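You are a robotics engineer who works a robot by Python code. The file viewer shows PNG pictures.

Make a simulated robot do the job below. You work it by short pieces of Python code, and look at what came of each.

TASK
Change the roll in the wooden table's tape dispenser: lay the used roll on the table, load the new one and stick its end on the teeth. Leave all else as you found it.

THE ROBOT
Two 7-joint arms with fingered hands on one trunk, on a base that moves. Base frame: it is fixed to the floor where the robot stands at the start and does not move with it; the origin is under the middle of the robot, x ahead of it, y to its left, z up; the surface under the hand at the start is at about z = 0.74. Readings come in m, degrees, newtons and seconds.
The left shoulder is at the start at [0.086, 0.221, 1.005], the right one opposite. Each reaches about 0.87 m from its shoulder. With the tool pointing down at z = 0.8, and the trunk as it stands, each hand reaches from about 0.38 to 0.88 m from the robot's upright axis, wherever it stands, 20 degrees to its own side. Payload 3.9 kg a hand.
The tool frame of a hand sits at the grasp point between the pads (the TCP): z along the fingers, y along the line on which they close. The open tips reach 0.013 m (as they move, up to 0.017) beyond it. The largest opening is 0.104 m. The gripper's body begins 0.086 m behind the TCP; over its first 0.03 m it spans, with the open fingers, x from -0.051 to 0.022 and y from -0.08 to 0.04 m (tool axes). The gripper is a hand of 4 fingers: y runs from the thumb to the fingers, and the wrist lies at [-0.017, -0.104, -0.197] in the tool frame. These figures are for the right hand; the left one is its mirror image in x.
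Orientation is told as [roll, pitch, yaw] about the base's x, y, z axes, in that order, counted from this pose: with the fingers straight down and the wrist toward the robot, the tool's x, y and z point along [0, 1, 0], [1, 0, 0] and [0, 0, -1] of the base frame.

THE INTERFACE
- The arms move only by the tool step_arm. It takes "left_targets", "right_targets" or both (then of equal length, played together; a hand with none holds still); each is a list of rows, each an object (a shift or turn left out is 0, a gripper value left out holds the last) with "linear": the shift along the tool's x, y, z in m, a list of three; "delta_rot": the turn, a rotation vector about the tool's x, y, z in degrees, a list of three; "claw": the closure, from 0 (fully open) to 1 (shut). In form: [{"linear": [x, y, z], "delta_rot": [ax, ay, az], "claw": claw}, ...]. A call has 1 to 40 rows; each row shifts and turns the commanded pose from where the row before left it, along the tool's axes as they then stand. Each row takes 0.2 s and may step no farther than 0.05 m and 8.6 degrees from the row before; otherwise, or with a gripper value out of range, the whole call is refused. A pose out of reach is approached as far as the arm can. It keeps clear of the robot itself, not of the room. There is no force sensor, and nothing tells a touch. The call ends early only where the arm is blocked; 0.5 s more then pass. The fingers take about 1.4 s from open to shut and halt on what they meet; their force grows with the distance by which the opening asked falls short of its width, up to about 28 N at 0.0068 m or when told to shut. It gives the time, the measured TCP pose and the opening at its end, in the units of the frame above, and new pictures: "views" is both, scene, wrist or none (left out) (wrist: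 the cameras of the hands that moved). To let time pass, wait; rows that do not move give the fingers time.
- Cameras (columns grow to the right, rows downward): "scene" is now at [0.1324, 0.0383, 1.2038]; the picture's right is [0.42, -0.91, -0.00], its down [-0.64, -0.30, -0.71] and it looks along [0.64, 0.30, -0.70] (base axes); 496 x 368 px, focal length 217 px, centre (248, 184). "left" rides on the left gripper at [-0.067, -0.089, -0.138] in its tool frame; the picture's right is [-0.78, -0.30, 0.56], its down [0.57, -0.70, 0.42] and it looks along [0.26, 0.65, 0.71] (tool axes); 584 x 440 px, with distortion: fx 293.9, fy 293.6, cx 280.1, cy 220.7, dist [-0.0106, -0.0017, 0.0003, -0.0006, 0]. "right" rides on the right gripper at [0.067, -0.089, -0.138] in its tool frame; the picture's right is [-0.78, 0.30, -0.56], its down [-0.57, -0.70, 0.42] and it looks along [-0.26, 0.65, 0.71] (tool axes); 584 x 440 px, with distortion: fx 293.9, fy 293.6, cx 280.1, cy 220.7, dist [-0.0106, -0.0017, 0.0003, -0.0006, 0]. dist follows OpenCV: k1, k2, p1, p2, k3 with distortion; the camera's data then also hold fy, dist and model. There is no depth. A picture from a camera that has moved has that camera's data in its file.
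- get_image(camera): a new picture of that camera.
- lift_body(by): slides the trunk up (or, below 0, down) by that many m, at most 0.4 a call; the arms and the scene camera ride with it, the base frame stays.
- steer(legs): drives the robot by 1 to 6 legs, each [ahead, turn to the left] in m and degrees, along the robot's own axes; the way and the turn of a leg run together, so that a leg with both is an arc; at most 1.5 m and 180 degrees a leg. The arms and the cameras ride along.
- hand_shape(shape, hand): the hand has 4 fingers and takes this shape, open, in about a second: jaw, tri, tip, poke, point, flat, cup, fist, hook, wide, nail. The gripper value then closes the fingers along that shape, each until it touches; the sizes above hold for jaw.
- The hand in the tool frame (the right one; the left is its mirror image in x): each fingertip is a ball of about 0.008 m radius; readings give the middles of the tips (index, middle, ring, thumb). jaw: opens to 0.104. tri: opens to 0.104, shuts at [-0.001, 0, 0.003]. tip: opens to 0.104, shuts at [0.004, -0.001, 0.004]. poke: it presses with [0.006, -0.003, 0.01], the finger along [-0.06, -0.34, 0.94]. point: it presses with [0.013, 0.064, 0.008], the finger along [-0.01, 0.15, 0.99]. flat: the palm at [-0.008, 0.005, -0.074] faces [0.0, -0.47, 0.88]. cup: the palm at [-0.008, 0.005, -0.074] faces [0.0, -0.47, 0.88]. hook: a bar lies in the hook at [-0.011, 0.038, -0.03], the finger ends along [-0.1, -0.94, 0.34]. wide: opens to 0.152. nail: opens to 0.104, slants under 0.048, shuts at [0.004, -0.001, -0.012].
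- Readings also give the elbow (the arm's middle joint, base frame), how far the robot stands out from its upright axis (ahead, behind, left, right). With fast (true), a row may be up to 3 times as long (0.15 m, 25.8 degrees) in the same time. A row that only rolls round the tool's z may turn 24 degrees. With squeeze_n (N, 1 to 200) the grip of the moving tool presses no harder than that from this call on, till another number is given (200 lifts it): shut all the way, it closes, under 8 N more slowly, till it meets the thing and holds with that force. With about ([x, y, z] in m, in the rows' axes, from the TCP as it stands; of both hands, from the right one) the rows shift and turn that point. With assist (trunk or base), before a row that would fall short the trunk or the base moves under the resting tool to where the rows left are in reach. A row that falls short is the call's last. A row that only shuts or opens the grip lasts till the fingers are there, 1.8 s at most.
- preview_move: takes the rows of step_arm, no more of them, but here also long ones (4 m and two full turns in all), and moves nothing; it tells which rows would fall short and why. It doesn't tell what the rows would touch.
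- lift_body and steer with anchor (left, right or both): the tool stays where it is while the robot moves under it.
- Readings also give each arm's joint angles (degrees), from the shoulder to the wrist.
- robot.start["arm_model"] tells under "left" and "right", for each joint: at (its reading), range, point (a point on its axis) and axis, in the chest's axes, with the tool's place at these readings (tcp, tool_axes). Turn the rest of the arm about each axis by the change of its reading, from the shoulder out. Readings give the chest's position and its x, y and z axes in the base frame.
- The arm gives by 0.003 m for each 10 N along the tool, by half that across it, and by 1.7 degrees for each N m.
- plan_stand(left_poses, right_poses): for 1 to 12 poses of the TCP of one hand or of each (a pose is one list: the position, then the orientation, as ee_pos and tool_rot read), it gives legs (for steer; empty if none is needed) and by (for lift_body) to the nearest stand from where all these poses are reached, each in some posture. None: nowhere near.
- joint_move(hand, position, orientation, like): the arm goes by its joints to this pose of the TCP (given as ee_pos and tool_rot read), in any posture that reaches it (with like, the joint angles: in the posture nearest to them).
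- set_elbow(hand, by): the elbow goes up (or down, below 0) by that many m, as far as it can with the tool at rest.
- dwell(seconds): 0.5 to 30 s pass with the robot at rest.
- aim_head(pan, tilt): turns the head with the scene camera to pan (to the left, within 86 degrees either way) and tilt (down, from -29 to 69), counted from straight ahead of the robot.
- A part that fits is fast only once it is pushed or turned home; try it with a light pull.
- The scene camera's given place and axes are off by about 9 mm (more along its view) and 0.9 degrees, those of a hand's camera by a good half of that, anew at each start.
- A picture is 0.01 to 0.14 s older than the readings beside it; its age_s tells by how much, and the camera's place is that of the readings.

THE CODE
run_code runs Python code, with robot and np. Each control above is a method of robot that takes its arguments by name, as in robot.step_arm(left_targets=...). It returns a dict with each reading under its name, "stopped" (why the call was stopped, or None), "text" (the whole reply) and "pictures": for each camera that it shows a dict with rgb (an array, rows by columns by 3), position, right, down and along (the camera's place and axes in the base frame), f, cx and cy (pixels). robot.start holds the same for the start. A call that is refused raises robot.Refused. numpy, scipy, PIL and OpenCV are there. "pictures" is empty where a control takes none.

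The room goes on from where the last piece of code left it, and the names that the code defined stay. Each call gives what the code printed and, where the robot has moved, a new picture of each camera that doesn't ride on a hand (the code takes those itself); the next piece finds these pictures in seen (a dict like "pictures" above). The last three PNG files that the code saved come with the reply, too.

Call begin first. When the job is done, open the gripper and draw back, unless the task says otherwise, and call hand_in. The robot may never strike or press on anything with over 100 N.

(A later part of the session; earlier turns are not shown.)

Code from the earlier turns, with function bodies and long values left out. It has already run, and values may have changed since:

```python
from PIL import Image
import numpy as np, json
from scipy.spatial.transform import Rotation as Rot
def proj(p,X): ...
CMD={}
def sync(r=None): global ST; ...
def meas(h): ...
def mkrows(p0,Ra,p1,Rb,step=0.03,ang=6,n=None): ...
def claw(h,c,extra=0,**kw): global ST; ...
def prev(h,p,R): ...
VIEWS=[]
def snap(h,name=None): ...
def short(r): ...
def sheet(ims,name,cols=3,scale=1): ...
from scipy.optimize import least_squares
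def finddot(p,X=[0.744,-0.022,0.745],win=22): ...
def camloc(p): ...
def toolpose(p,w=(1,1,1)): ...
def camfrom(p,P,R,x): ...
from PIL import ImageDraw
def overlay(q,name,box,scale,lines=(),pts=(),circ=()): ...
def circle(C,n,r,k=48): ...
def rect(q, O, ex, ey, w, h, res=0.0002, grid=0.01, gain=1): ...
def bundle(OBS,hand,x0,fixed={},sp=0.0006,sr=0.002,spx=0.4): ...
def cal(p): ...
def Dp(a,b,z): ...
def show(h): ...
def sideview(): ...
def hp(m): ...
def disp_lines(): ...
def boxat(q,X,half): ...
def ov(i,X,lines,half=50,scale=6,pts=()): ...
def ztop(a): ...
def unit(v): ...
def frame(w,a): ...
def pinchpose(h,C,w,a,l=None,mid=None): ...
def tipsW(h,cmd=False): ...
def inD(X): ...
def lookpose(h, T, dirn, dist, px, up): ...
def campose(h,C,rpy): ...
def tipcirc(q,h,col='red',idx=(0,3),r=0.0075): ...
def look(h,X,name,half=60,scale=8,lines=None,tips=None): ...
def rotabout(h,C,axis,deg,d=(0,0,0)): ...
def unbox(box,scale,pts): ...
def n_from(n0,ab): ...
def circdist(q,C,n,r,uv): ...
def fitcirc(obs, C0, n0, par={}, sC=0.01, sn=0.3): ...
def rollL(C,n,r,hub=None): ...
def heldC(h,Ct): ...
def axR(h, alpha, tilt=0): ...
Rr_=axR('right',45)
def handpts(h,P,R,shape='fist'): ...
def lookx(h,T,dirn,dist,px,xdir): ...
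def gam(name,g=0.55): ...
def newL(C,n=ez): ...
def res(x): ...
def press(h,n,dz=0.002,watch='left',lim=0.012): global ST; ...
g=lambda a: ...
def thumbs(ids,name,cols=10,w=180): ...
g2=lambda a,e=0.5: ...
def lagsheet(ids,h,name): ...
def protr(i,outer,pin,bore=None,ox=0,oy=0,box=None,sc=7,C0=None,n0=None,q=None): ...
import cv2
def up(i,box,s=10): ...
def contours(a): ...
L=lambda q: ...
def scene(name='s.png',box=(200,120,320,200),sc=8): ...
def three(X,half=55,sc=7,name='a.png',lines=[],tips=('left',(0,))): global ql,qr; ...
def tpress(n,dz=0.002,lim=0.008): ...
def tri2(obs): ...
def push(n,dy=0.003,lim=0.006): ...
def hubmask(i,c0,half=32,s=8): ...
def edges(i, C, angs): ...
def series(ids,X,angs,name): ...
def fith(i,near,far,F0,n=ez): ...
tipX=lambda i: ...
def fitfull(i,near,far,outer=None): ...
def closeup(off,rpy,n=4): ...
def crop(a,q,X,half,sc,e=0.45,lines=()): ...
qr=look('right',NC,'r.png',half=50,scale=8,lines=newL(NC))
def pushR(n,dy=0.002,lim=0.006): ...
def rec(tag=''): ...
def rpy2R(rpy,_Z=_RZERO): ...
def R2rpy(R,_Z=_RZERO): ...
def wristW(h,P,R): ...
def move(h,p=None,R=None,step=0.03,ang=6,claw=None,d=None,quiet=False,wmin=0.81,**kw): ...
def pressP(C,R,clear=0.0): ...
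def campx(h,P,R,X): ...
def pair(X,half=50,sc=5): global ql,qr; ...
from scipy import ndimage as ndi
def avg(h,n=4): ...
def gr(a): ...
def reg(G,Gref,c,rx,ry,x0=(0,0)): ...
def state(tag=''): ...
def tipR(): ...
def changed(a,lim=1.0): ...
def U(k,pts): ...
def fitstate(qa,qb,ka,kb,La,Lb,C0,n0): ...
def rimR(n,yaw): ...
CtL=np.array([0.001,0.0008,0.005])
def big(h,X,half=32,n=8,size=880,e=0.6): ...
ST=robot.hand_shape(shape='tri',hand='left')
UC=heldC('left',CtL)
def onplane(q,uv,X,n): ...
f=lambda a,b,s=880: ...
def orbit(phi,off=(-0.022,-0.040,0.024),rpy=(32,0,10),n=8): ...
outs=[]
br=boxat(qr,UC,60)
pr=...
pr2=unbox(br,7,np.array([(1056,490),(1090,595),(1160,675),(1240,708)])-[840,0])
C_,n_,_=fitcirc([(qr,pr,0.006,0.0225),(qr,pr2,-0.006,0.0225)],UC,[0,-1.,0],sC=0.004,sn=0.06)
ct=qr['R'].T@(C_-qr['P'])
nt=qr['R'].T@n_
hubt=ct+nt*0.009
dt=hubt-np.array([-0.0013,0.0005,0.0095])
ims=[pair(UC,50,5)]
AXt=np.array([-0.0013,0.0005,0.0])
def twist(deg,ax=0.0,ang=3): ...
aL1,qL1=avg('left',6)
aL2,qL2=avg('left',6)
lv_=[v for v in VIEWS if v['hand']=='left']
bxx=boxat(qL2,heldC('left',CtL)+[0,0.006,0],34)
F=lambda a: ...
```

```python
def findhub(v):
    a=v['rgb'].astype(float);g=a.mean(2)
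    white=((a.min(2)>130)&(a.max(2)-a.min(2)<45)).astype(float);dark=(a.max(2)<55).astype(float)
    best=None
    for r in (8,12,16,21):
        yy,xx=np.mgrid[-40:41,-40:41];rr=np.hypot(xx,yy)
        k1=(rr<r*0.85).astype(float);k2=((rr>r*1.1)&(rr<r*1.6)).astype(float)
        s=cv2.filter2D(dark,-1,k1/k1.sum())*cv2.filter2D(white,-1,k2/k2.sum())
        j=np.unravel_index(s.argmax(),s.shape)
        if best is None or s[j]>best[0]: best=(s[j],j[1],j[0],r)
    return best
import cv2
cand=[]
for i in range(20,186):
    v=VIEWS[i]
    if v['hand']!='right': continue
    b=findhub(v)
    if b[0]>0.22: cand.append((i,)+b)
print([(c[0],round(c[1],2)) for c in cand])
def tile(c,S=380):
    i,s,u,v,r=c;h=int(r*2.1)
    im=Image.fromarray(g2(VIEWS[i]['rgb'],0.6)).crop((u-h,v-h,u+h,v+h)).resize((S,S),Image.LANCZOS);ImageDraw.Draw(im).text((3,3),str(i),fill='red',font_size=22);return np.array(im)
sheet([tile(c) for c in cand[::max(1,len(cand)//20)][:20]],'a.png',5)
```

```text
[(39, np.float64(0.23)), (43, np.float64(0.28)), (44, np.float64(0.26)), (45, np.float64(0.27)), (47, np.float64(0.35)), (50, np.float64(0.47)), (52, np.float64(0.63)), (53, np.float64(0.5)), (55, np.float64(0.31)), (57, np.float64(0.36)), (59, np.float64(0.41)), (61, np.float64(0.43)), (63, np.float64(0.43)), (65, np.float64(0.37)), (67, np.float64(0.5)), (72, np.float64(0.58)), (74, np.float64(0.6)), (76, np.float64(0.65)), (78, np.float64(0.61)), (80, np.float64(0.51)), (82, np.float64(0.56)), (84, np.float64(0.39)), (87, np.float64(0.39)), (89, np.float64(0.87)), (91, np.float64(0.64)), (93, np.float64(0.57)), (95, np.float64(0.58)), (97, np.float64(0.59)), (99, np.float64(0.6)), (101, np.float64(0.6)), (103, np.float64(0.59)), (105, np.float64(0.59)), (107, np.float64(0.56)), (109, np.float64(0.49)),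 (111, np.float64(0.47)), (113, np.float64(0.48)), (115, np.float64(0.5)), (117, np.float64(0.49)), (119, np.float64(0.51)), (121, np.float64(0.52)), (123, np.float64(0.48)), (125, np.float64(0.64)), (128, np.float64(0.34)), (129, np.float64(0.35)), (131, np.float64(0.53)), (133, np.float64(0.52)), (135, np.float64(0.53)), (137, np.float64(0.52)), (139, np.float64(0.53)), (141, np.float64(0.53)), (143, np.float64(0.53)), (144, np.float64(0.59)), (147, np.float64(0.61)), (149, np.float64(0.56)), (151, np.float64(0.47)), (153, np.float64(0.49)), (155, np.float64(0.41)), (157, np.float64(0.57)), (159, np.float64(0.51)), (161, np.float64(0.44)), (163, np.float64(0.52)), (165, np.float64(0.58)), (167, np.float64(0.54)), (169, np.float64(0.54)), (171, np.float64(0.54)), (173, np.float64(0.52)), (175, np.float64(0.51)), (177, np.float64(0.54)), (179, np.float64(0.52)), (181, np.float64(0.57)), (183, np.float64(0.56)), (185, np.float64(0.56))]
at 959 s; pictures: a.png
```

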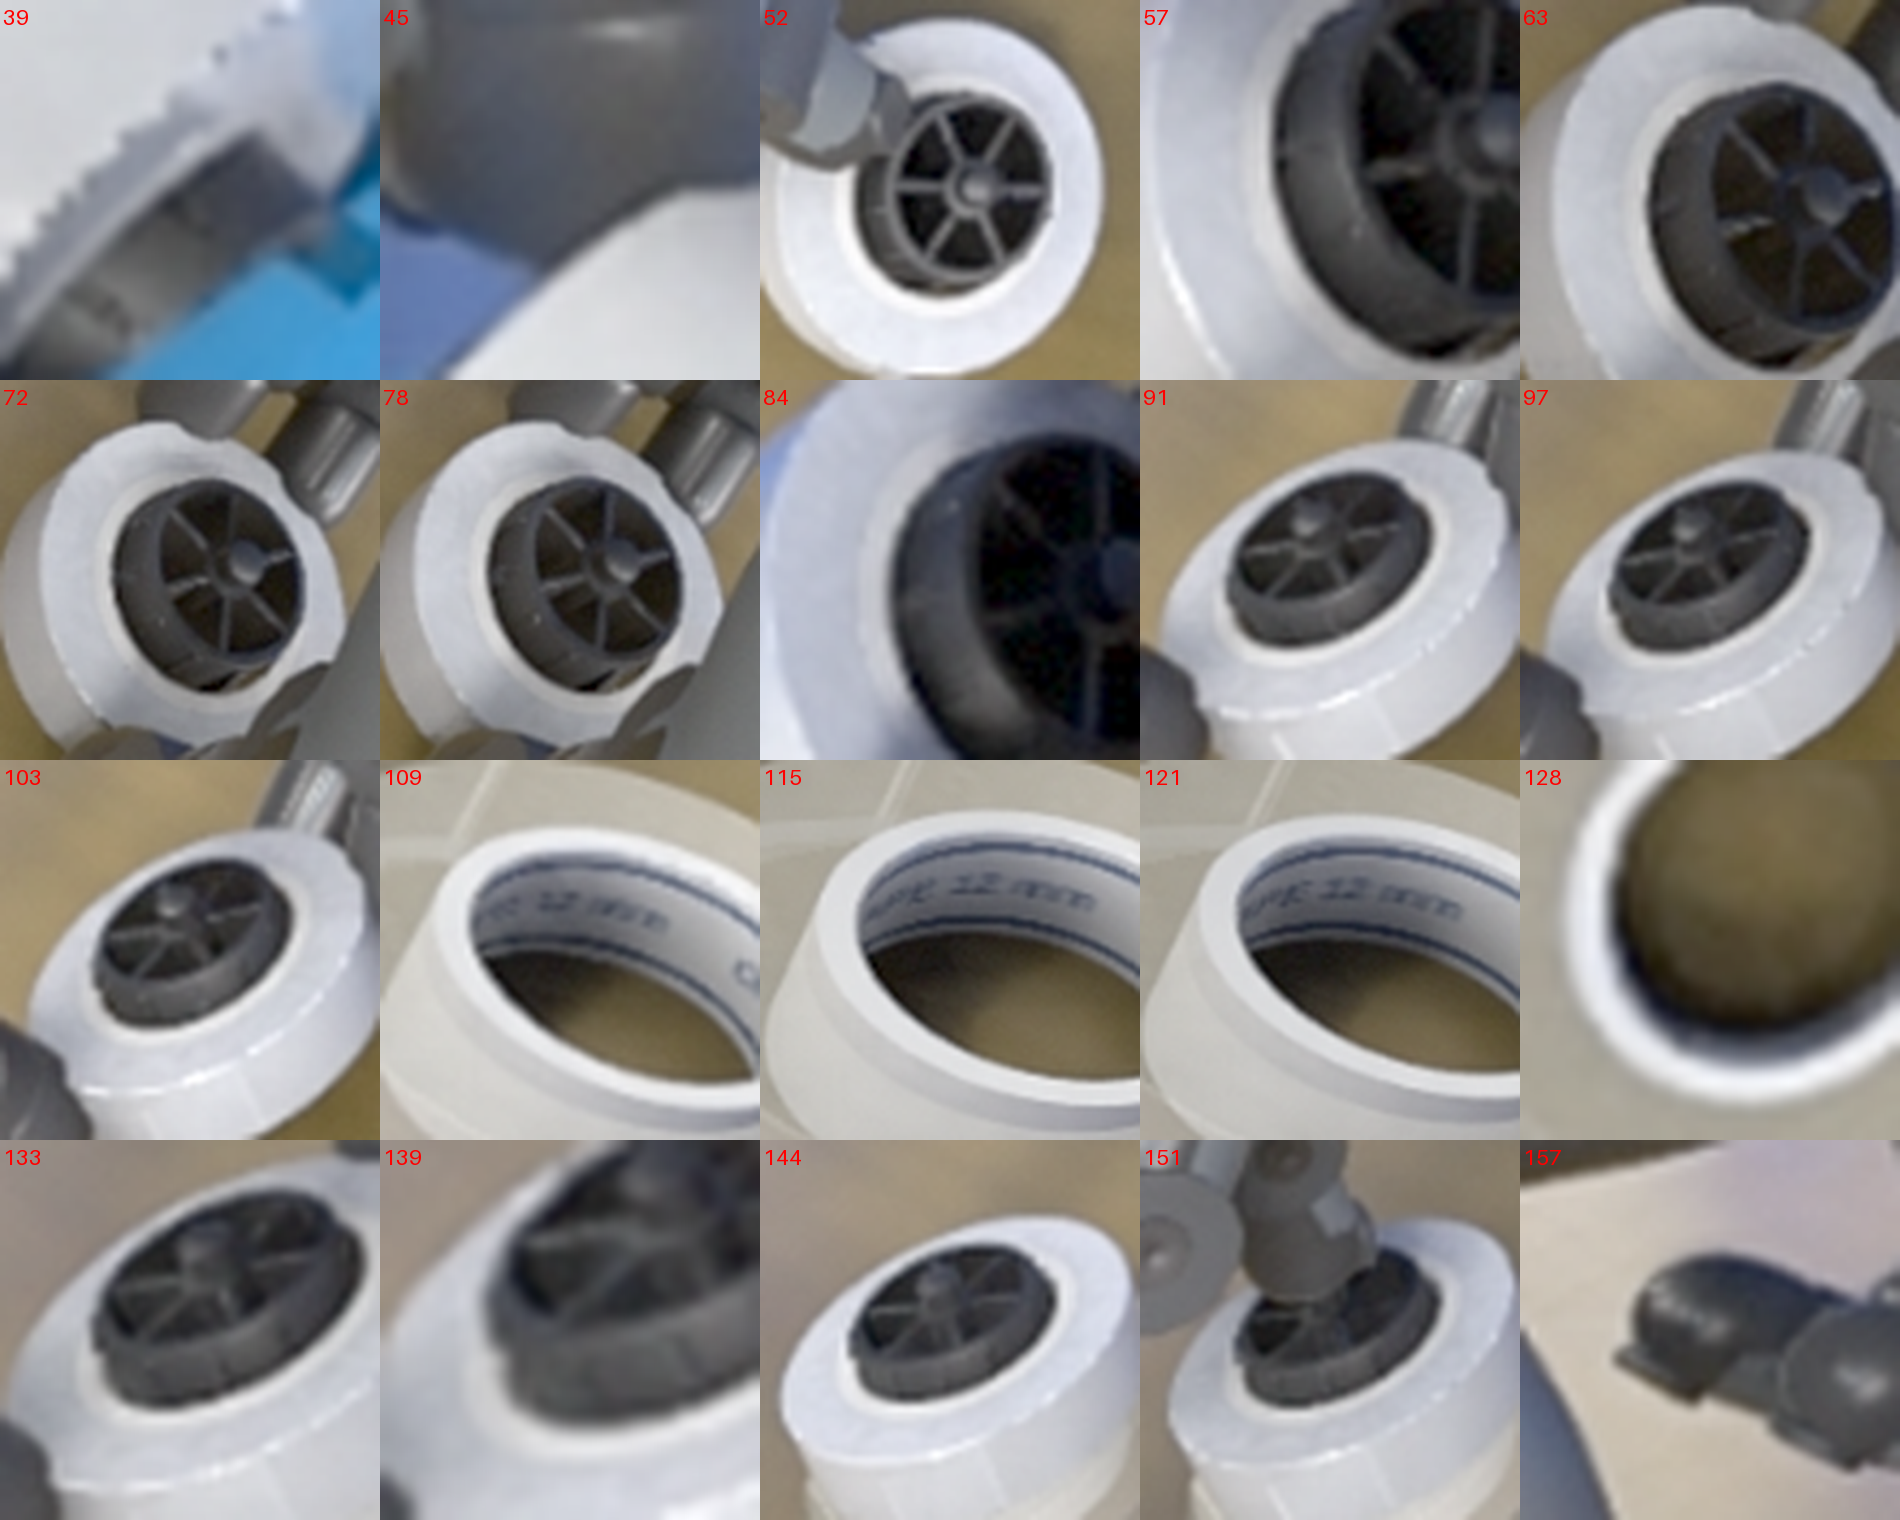

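```python
def edgepts(G,q,C,n,r,angs,u,v,sign,w=2.5,thr=6):
    X=C+r*(np.cos(angs)[:,None]*u+np.sin(angs)[:,None]*v);X2=C+(r+0.0005)*(np.cos(angs)[:,None]*u+np.sin(angs)[:,None]*v)
    X3=C+r*(np.cos(angs+0.01)[:,None]*u+np.sin(angs+0.01)[:,None]*v)
    p=proj(q,X);t=proj(q,X3)-p;t/=np.linalg.norm(t,axis=1)[:,None];nn=np.c_[t[:,1],-t[:,0]];nn*=np.sign(((proj(q,X2)-p)*nn).sum(1))[:,None]
    s=np.linspace(-w,w,41);out=[]
    for pi,ni in zip(p,nn):
        pr=ndi.map_coordinates(G,[pi[1]+s*ni[1],pi[0]+s*ni[0]],order=3);g=np.gradient(pr,s)*sign;j=g.argmax()
        if 1<j<39 and g[j]>thr: out.append(pi+s[j]*ni)
    return np.array(out).reshape(-1,2)
def hubfit(rgb,q,C,n,hh=0.0053,rh=0.0112,show_=True,tag=''):
    G=ndi.gaussian_filter(rgb.astype(float)[...,2],0.5);e=np.zeros(2);h=hh
    for it in range(4):
        c=q['position']-C;u=unit(c-n*(c@n));v=np.cross(n,u);D=np.radians
        w=[4,2.5,1.5,1.5][it]
        P1=edgepts(G,q,C+n*0.006,n,0.0225,D(np.arange(100,261,6)),u,v,-1,w)
        P2=edgepts(G,q,C-n*0.006,n,0.0225,D(np.arange(-66,67,6)),u,v,-1,w)
        P3=edgepts(G,q,C+n*0.006,n,0.0128,D(np.arange(-84,85,6)),u,v,1,w)
        P4=edgepts(G,q,C+n*(0.006+h)+e[0]*u+e[1]*v,n,rh,D(np.arange(96,265,6)),u,v,1,w)
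        def res(x):
            nn=n_from(n,x[3:5]);CC=x[:3]
            return np.r_[circdist(q,CC+nn*0.006,nn,0.0225,P1),circdist(q,CC-nn*0.006,nn,0.0225,P2),circdist(q,CC+nn*0.006,nn,0.0128,P3),circdist(q,CC+nn*(0.006+hh)+x[5]*u+x[6]*v,nn,rh,P4),(x[:3]-C)/0.02,x[3:5]/0.3]
        s=least_squares(res,np.r_[C,0,0,e],x_scale=[.001]*3+[.03,.03,.001,.001],loss='cauchy',f_scale=0.3)
        C=s.x[:3];n=n_from(n,s.x[3:5]);e=s.x[5:]
    print(tag,'ecc toward cam, across (mm)',np.round(e*1000,2),'n',len(P1),len(P2),len(P3),len(P4),'med',round(np.median(abs(s.fun)),2))
    qq=dict(q);qq['rgb']=rgb.clip(0,255).astype(np.uint8)
    im=overlay(qq,None,boxat(q,C+n*0.006,44),6,lines=[(circle(C+n*0.006,n,0.0225),'red'),(circle(C-n*0.006,n,0.0225),'red'),(circle(C+n*0.006,n,0.0128),'red'),(circle(C+n*(0.006+hh),n,rh),'lime'),(circle(C+n*0.0148,n,0.0021),'lime')])
    ImageDraw.Draw(im).text((3,3),tag,fill='red',font_size=22)
    return g2(np.array(im),0.6),C,n,e
ims=[]
i_now=[i for i,v in enumerate(VIEWS) if v['hand']=='right' and abs(v['cmd'][0][2]-0.766)<1e-6 and abs(v['cmd'][0][0]-0.657)<1e-6][0]
for i,zt in [(63,0.005),(72,0.005),(78,0.005),(209,0.005),(217,0.005),(i_now,0.004)]:
    q=cal(VIEWS[i]);ims.append(hubfit(VIEWS[i]['rgb'],q,q['P']+q['R']@np.array([-0.001,0.001,zt]),-q['R'][:,2],tag=str(i))[0])
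sheet(ims,'a.png',3)
```

```text
Traceback (most recent call last):
  File "code225", line 30, in <module>
    i_now=[i for i,v in enumerate(VIEWS) if v['hand']=='right' and abs(v['cmd'][0][2]-0.766)<1e-6 and abs(v['cmd'][0][0]-0.657)<1e-6][0]
                                                                       ~~~~~~~~^^^
TypeError: 'NoneType' object is not subscriptable
at 959 s; pictures: none, as the robot has not moved
```

```python
i_now=[i for i,v in enumerate(VIEWS) if v['hand']=='right' and v.get('cmd') is not None and abs(v['cmd'][0][2]-0.766)<1e-6 and abs(v['cmd'][0][0]-0.657)<1e-6][0]
ims=[]
for i,zt in [(63,0.005),(72,0.005),(78,0.005),(209,0.005),(217,0.005),(i_now,0.004)]:
    q=cal(VIEWS[i]);ims.append(hubfit(VIEWS[i]['rgb'],q,q['P']+q['R']@np.array([-0.001,0.001,zt]),-q['R'][:,2],tag=str(i))[0])
sheet(ims,'a.png',3)
```

```text
63 ecc toward cam, across (mm) [-1.97 -0.2 ] n 20 16 28 26 med 0.14
72 ecc toward cam, across (mm) [-1.96 -0.44] n 16 16 29 28 med 0.2
78 ecc toward cam, across (mm) [-1.88 -0.65] n 17 16 29 27 med 0.16
209 ecc toward cam, across (mm) [-0.48 -0.77] n 20 4 29 27 med 0.08
217 ecc toward cam, across (mm) [-0.43 -0.79] n 20 1 29 29 med 0.08
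617 ecc toward cam, across (mm) [-1.43 -0.96] n 16 17 27 27 med 0.11
at 959 s; pictures: a.png
```

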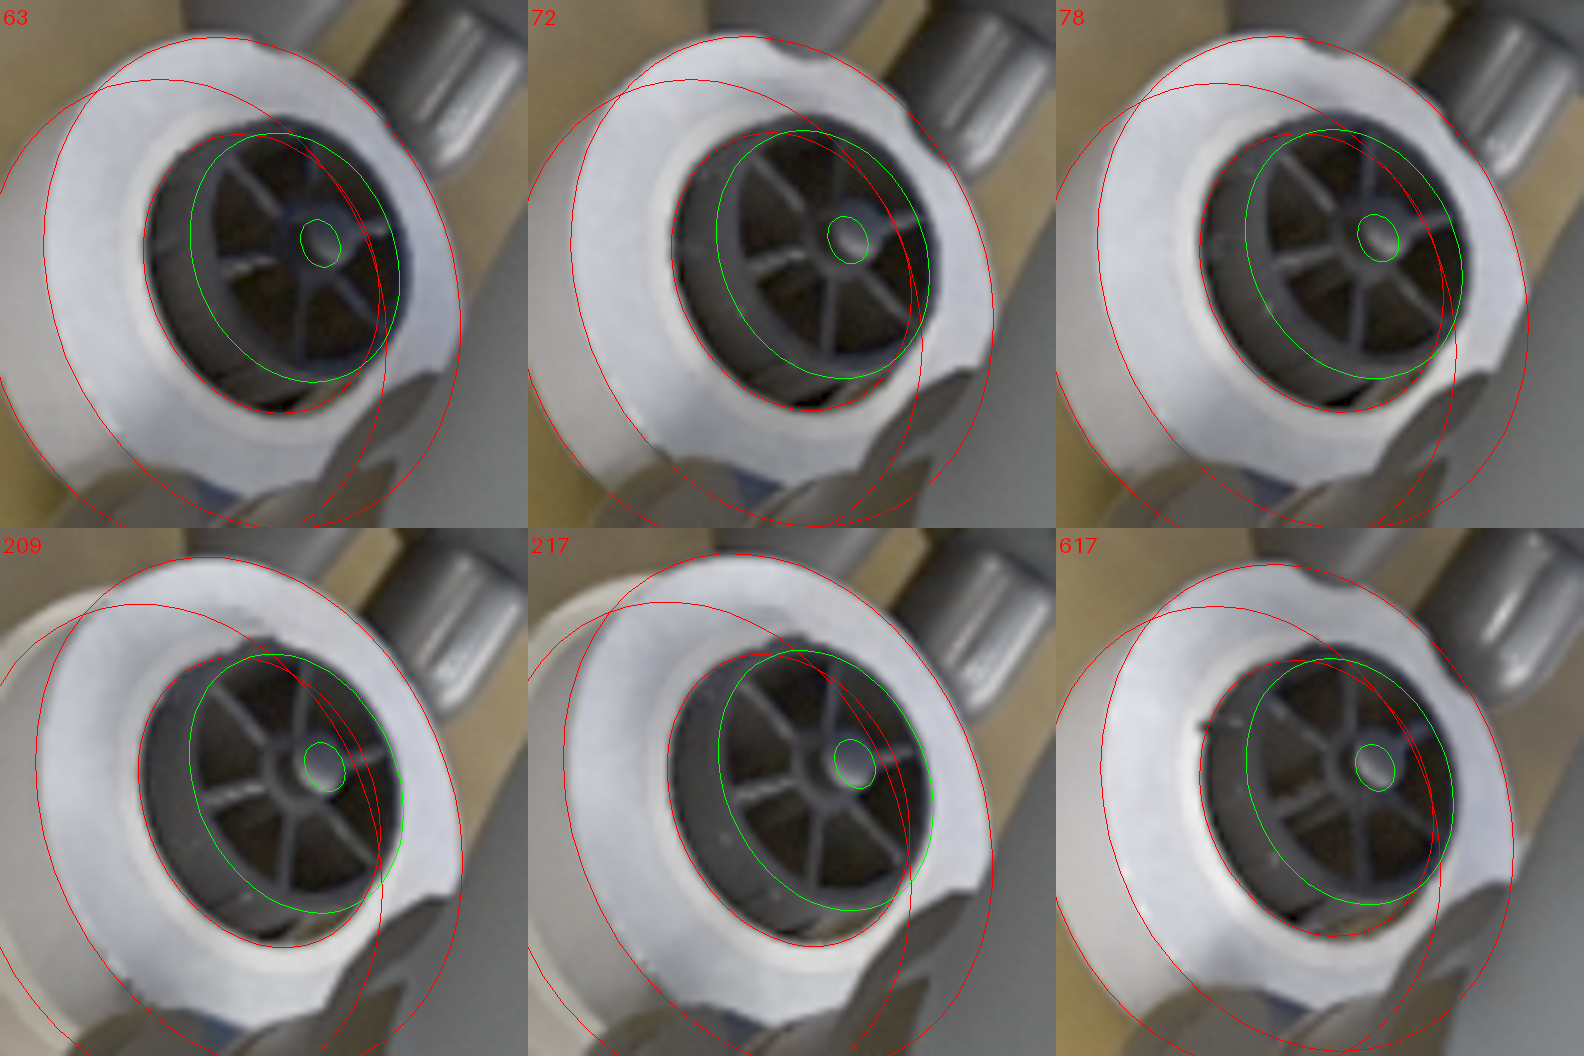

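```python
ims=[]
for i in (133,143,144,147,149,151,153,239):
    b=findhub(VIEWS[i]);u,v=b[1],b[2]
    im=Image.fromarray(g2(VIEWS[i]['rgb'],0.7)).crop((u-55,v-40,u+55,v+70)).resize((440,440),Image.LANCZOS);ImageDraw.Draw(im).text((3,3),str(i),fill='red',font_size=22);ims.append(np.array(im))
sheet(ims,'a.png',4)
ims=[]
for i in list(range(219,246))+list(range(275,291)):
    if VIEWS[i]['hand']!='right': continue
    b=findhub(VIEWS[i]);u,v=b[1],b[2]
    im=Image.fromarray(g2(VIEWS[i]['rgb'],0.7)).crop((u-55,v-45,u+55,v+65)).resize((330,330),Image.LANCZOS);ImageDraw.Draw(im).text((3,3),str(i),fill='red',font_size=22);ims.append(np.array(im))
sheet(ims[:30],'b.png',6)
```

```text
at 959 s; pictures: a.png, b.png
```

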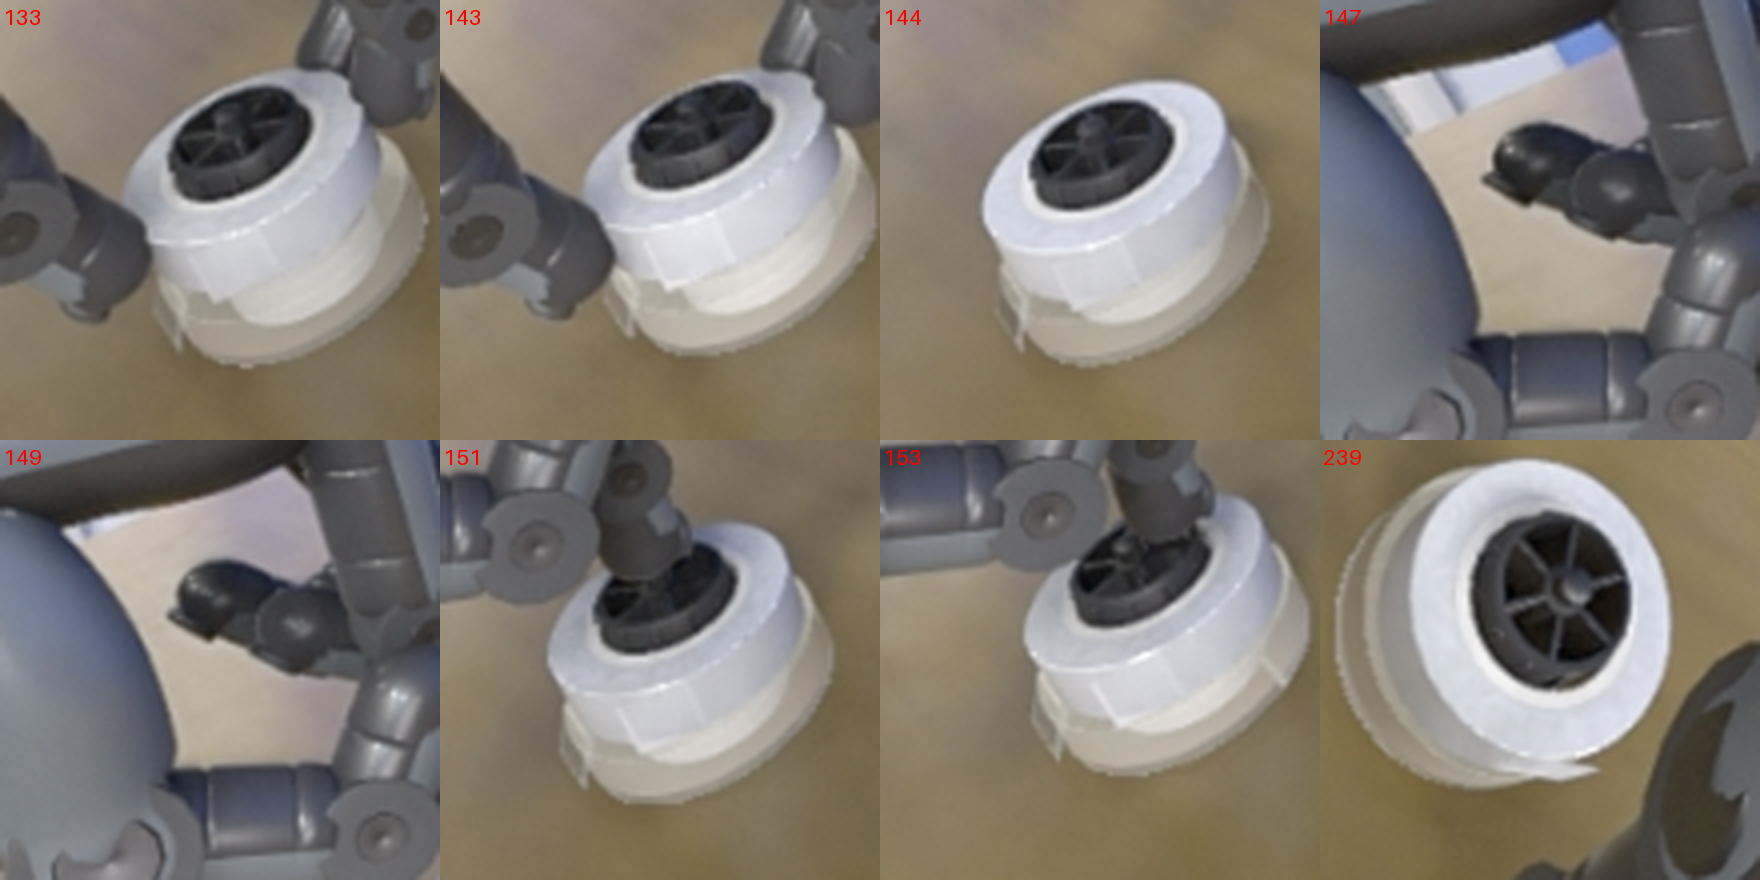

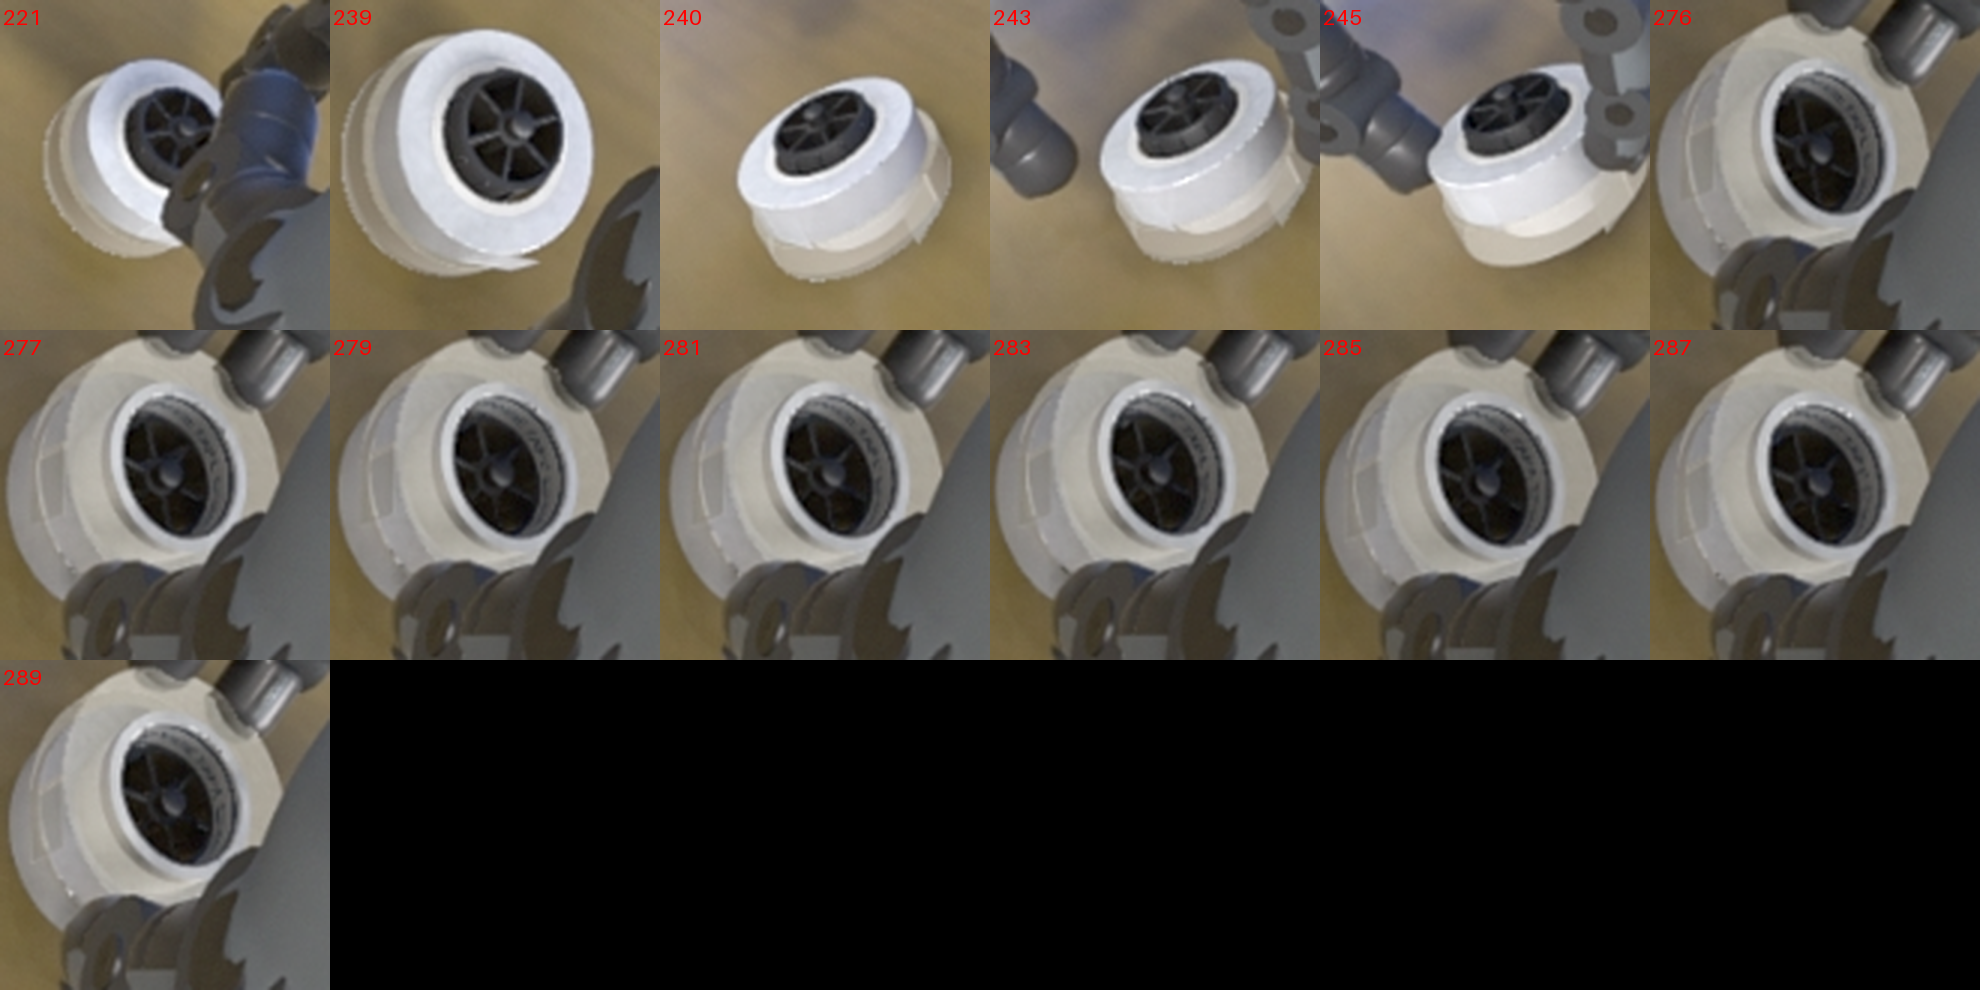

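```python
ims=[]
for k in (1,3):
    a,q=outs[k];im=Image.fromarray(g2(a,0.5)).crop((0,30,330,360)).resize((880,880),Image.LANCZOS);ims.append(np.array(im))
sheet(ims,'a.png',2)
ims=[]
for i in (47,50,52,53,55,57):
    b=findhub(VIEWS[i]);u,v=b[1],b[2]
    if i in(55,57): u,v=281,287
    im=Image.fromarray(g2(VIEWS[i]['rgb'],0.6)).crop((u-36,v-36,u+36,v+36)).resize((576,576),Image.LANCZOS);ImageDraw.Draw(im).text((3,3),str(i),fill='red',font_size=22);ims.append(np.array(im))
sheet(ims,'b.png',3)
```

```text
at 959 s; pictures: a.png, b.png
```

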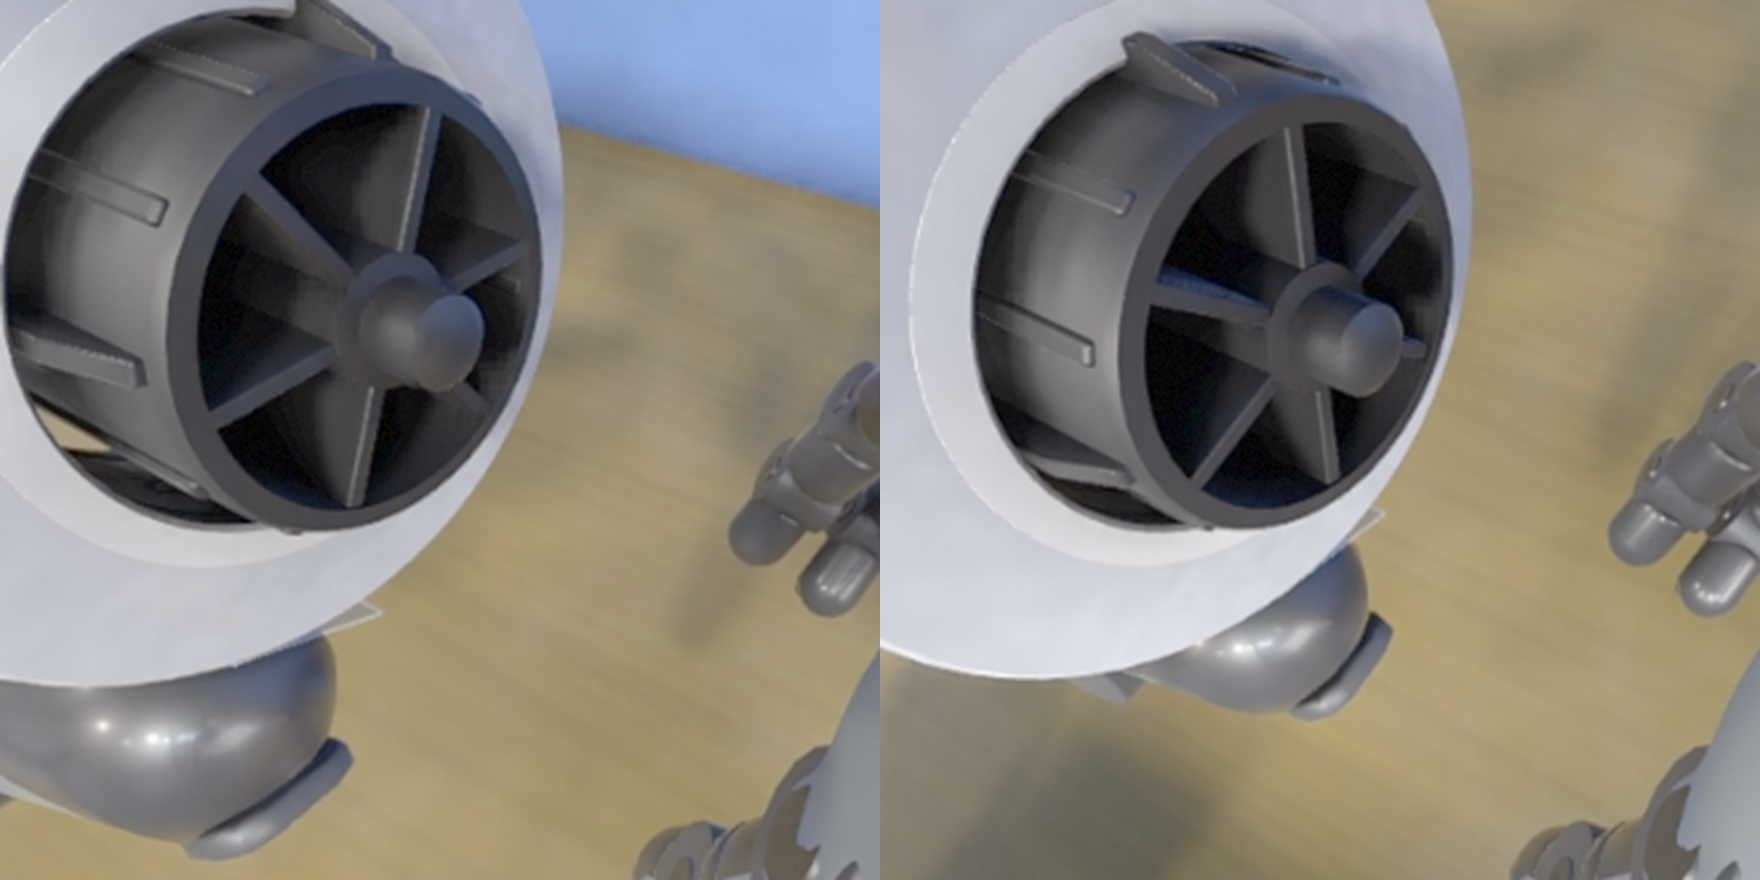

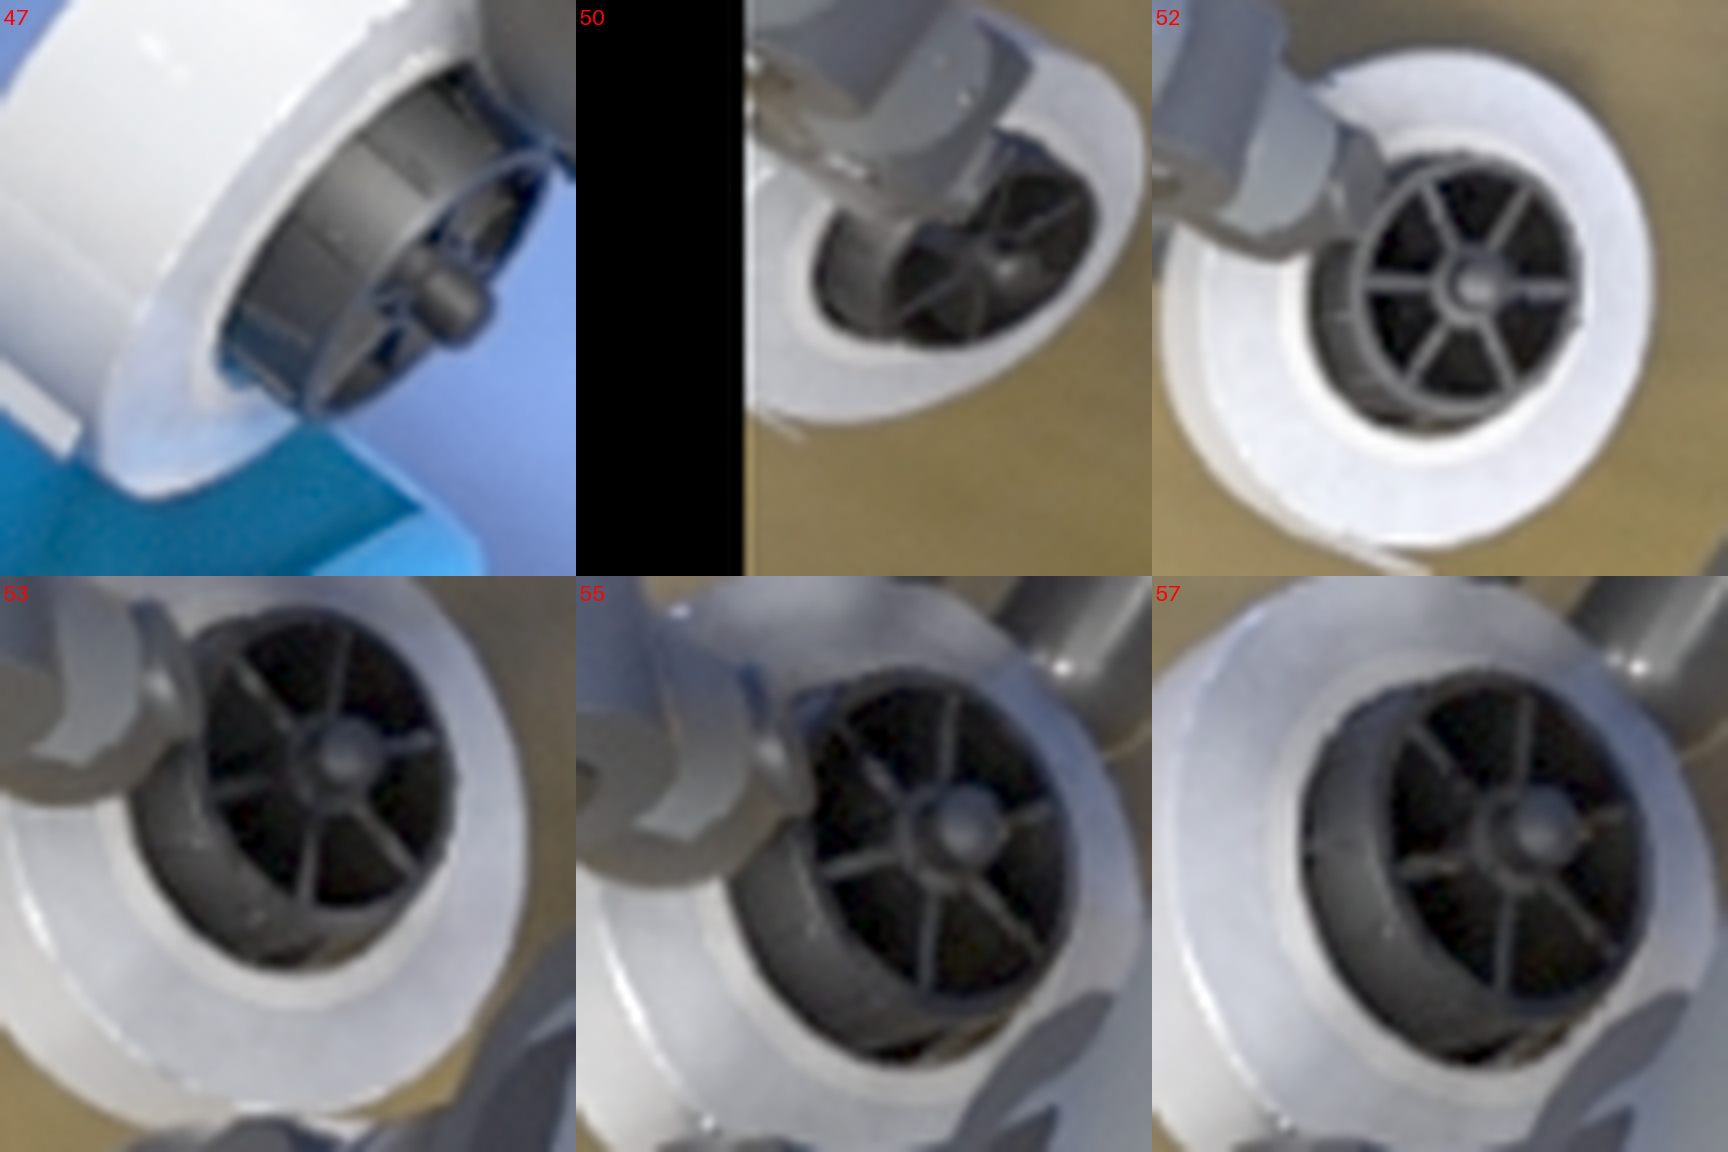

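```python
T1=lambda p,o=0:unbox((0,30),880/330,np.array(p,float)-[o,0])
OB=[(outs[1][1],T1([(5,280),(35,150),(100,55),(190,8),(30,390),(100,480),(200,523)]),T1([(0,70),(0,460),(100,535),(230,567)]),T1([(563,200),(540,60),(530,380),(450,520),(330,625),(130,684)]),
 T1([(168,330),(195,195),(270,100),(380,68),(480,120),(540,270),(515,400),(430,500),(330,531),(230,490),(185,420)]),T1([(198,320),(225,200),(300,125),(380,102),(470,140),(525,260),(500,390),(400,495),(320,506),(240,465)]),T1([(448,342)])),
 (outs[3][1],T1([(975,290),(1010,170),(1080,85),(1200,40),(1000,410),(1070,490),(1160,525)],880),T1([(912,300),(935,160),(1010,45),(940,420),(1030,520),(1160,564),(1290,15)],880),T1([(1472,200),(1445,50),(1455,350),(1380,500),(1250,615),(1040,680),(885,652)],880),
 T1([(1120,350),(1145,220),(1220,120),(1310,94),(1400,135),(1452,270),(1430,390),(1350,490),(1250,527),(1160,480)],880),T1([(1145,345),(1170,230),(1240,140),(1315,120),(1390,155),(1440,270),(1420,380),(1340,475),(1255,506),(1180,465)],880),T1([(1370,350)],880))]
nY=np.array([0,-1.,0])
def resH(x):
    n=n_from(nY,x[6:8]);o=[]
    for k,(q,ci,co,fo,ho,hi,pn) in enumerate(OB):
        F=x[3*k:3*k+3];H=F+n*x[8]+np.array([x[9],0,x[10]]);Hp=H+n*x[15]
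        o+=[circdist(q,F,n,0.0128,ci),circdist(q,F,n,x[11],co),circdist(q,F,n,x[12],fo),circdist(q,H,n,x[13],ho),circdist(q,H,n,x[14],hi),(proj(q,Hp)[0]-pn[0])]
    return np.concatenate(o+[(x[:3]-x[3:6])/0.002,x[6:8]/0.05])
F0=UC+nY*0.006
s=least_squares(resH,np.r_[F0,F0,0,0,0.0053,0,0,0.01525,0.0225,0.0112,0.0102,0.0033],x_scale=0.001,loss='soft_l1')
sd=np.sqrt(np.diag(np.linalg.inv(s.jac.T@s.jac)))*np.std(s.fun)
print('h,ex,ez,rco,rf,rh,ri,pin',np.round(s.x[8:]*1000,2),np.round(sd[8:]*1000,2),'rms',np.std(s.fun),n_from(nY,s.x[6:8]))
RH,HH=s.x[13],s.x[8]
```

```text
h,ex,ez,rco,rf,rh,ri,pin [ 5.31  0.55 -0.49 14.94 21.85 11.33 10.15  3.35] [0.38 0.12 0.35 0.08 0.23 0.13 0.12 0.16] rms 1.16421160178901 [ 0.0295 -0.9995  0.0128]
at 959 s; pictures: none, as the robot has not moved
```

```python
move('right',d=[0,-0.04,0],step=0.015,quiet=True)
Rn=Rr_.copy()
move('right',R=axR('right',40),quiet=True)
ST=robot.hand_shape(shape='nail',hand='right')
claw('right',0.68,extra=2,squeeze_n=10)
show('right')
P_,R_=meas('right')
three(P_,60,7,'a.png',tips=('right',(0,3)))
scene('s.png',(225,125,305,195),12)
```

```text
right gap 0.0335 tips [[0.0085, 0.0236, -0.0121], [-0.0102, -0.0031, -0.0449], [-0.03, -0.0074, -0.0539], [0.001, -0.0245, -0.0126]] None
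right pos [ 0.6997 -0.0687  0.9429] rpy [89.9 39.8  0. ] gap 0.0335 err mm [ 0.  -1.9  3. ] deg 0.22 q [88.3, 74.8, -117.0, 118.4, 81.6, 16.7, 125.8] elbow [0.3934, -0.4459, 1.213] chest z 1.1452
at 965 s; pictures: scene, a.png, s.png
```

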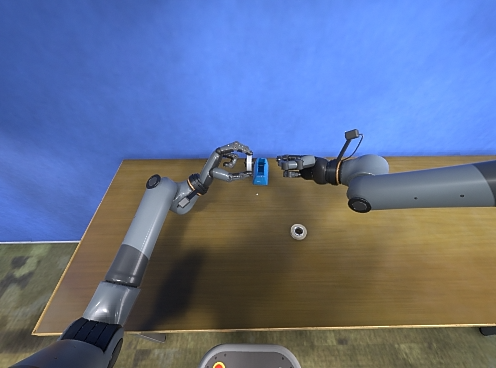

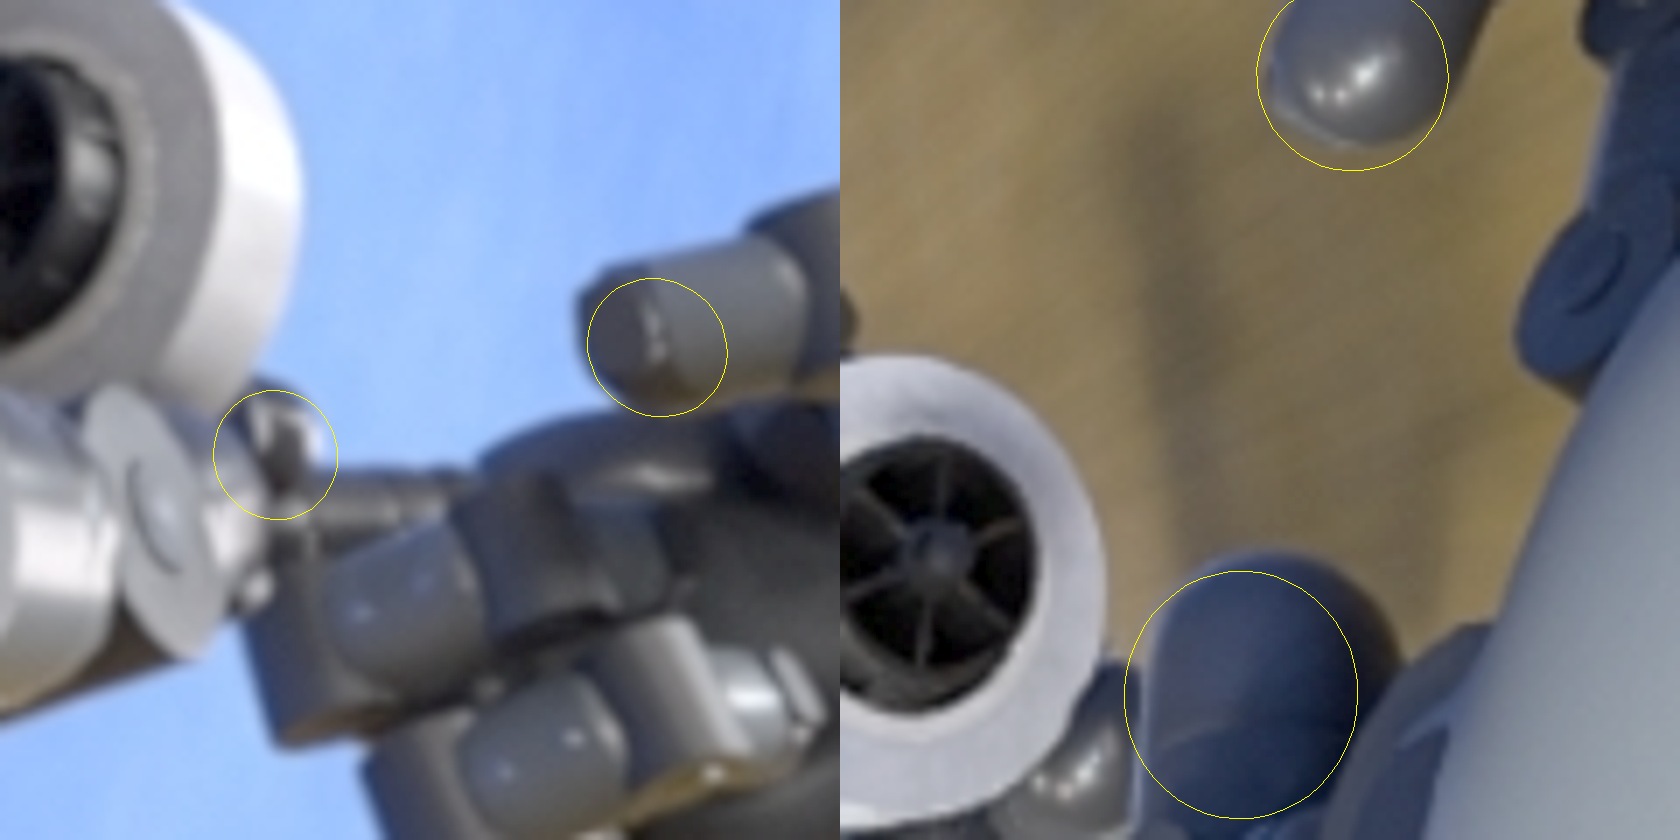

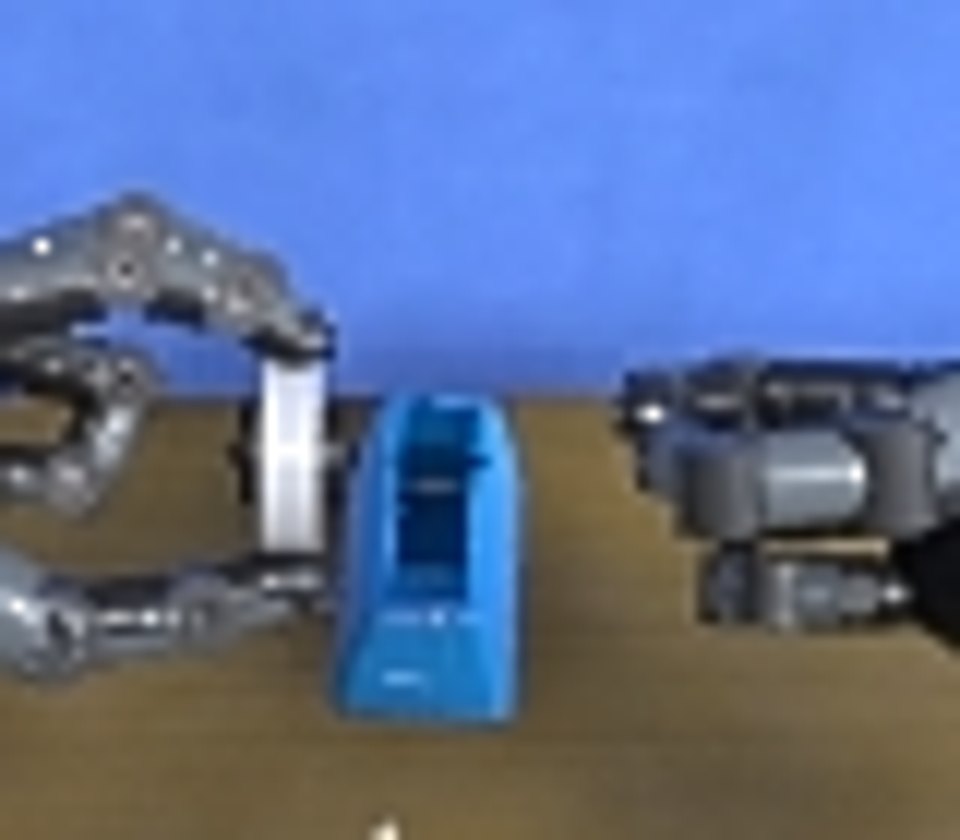

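```python
Rn=CMD['right'][1]
move('right',d=Rn@np.array([-0.006,0.001,0.05]),step=0.015)
a,q=avg('right',4)
im,C_,n_,e_=hubfit(a,q,q['P']+q['R']@np.array([0.0047,-0.0005,0.0175]),-q['R'][:,2],tag='n')
print(q['R'].T@(C_-q['P']),q['R'].T@n_)
Image.fromarray(im).resize((1056,1056)).save('a.png')
scene('s.png',(225,135,285,185),16)
```

```text
right pos [ 0.6974 -0.0177  0.9366] rpy [90.3 39.8  0.7] gap 0.0335 err mm [ 0.8 -0.9  1.9] deg 0.59 q [88.5, 68.1, -111.5, 118.4, 108.2, 13.9, 103.5] elbow [0.423, -0.4201, 1.2087] chest z 1.1452 
n ecc toward cam, across (mm) [-1.44 -1.19] n 19 17 28 27 med 0.15
[0.0055 0.0016 0.0206] [ 0.0077 -0.0515 -0.9986]
at 966 s; pictures: scene, a.png, s.png
```

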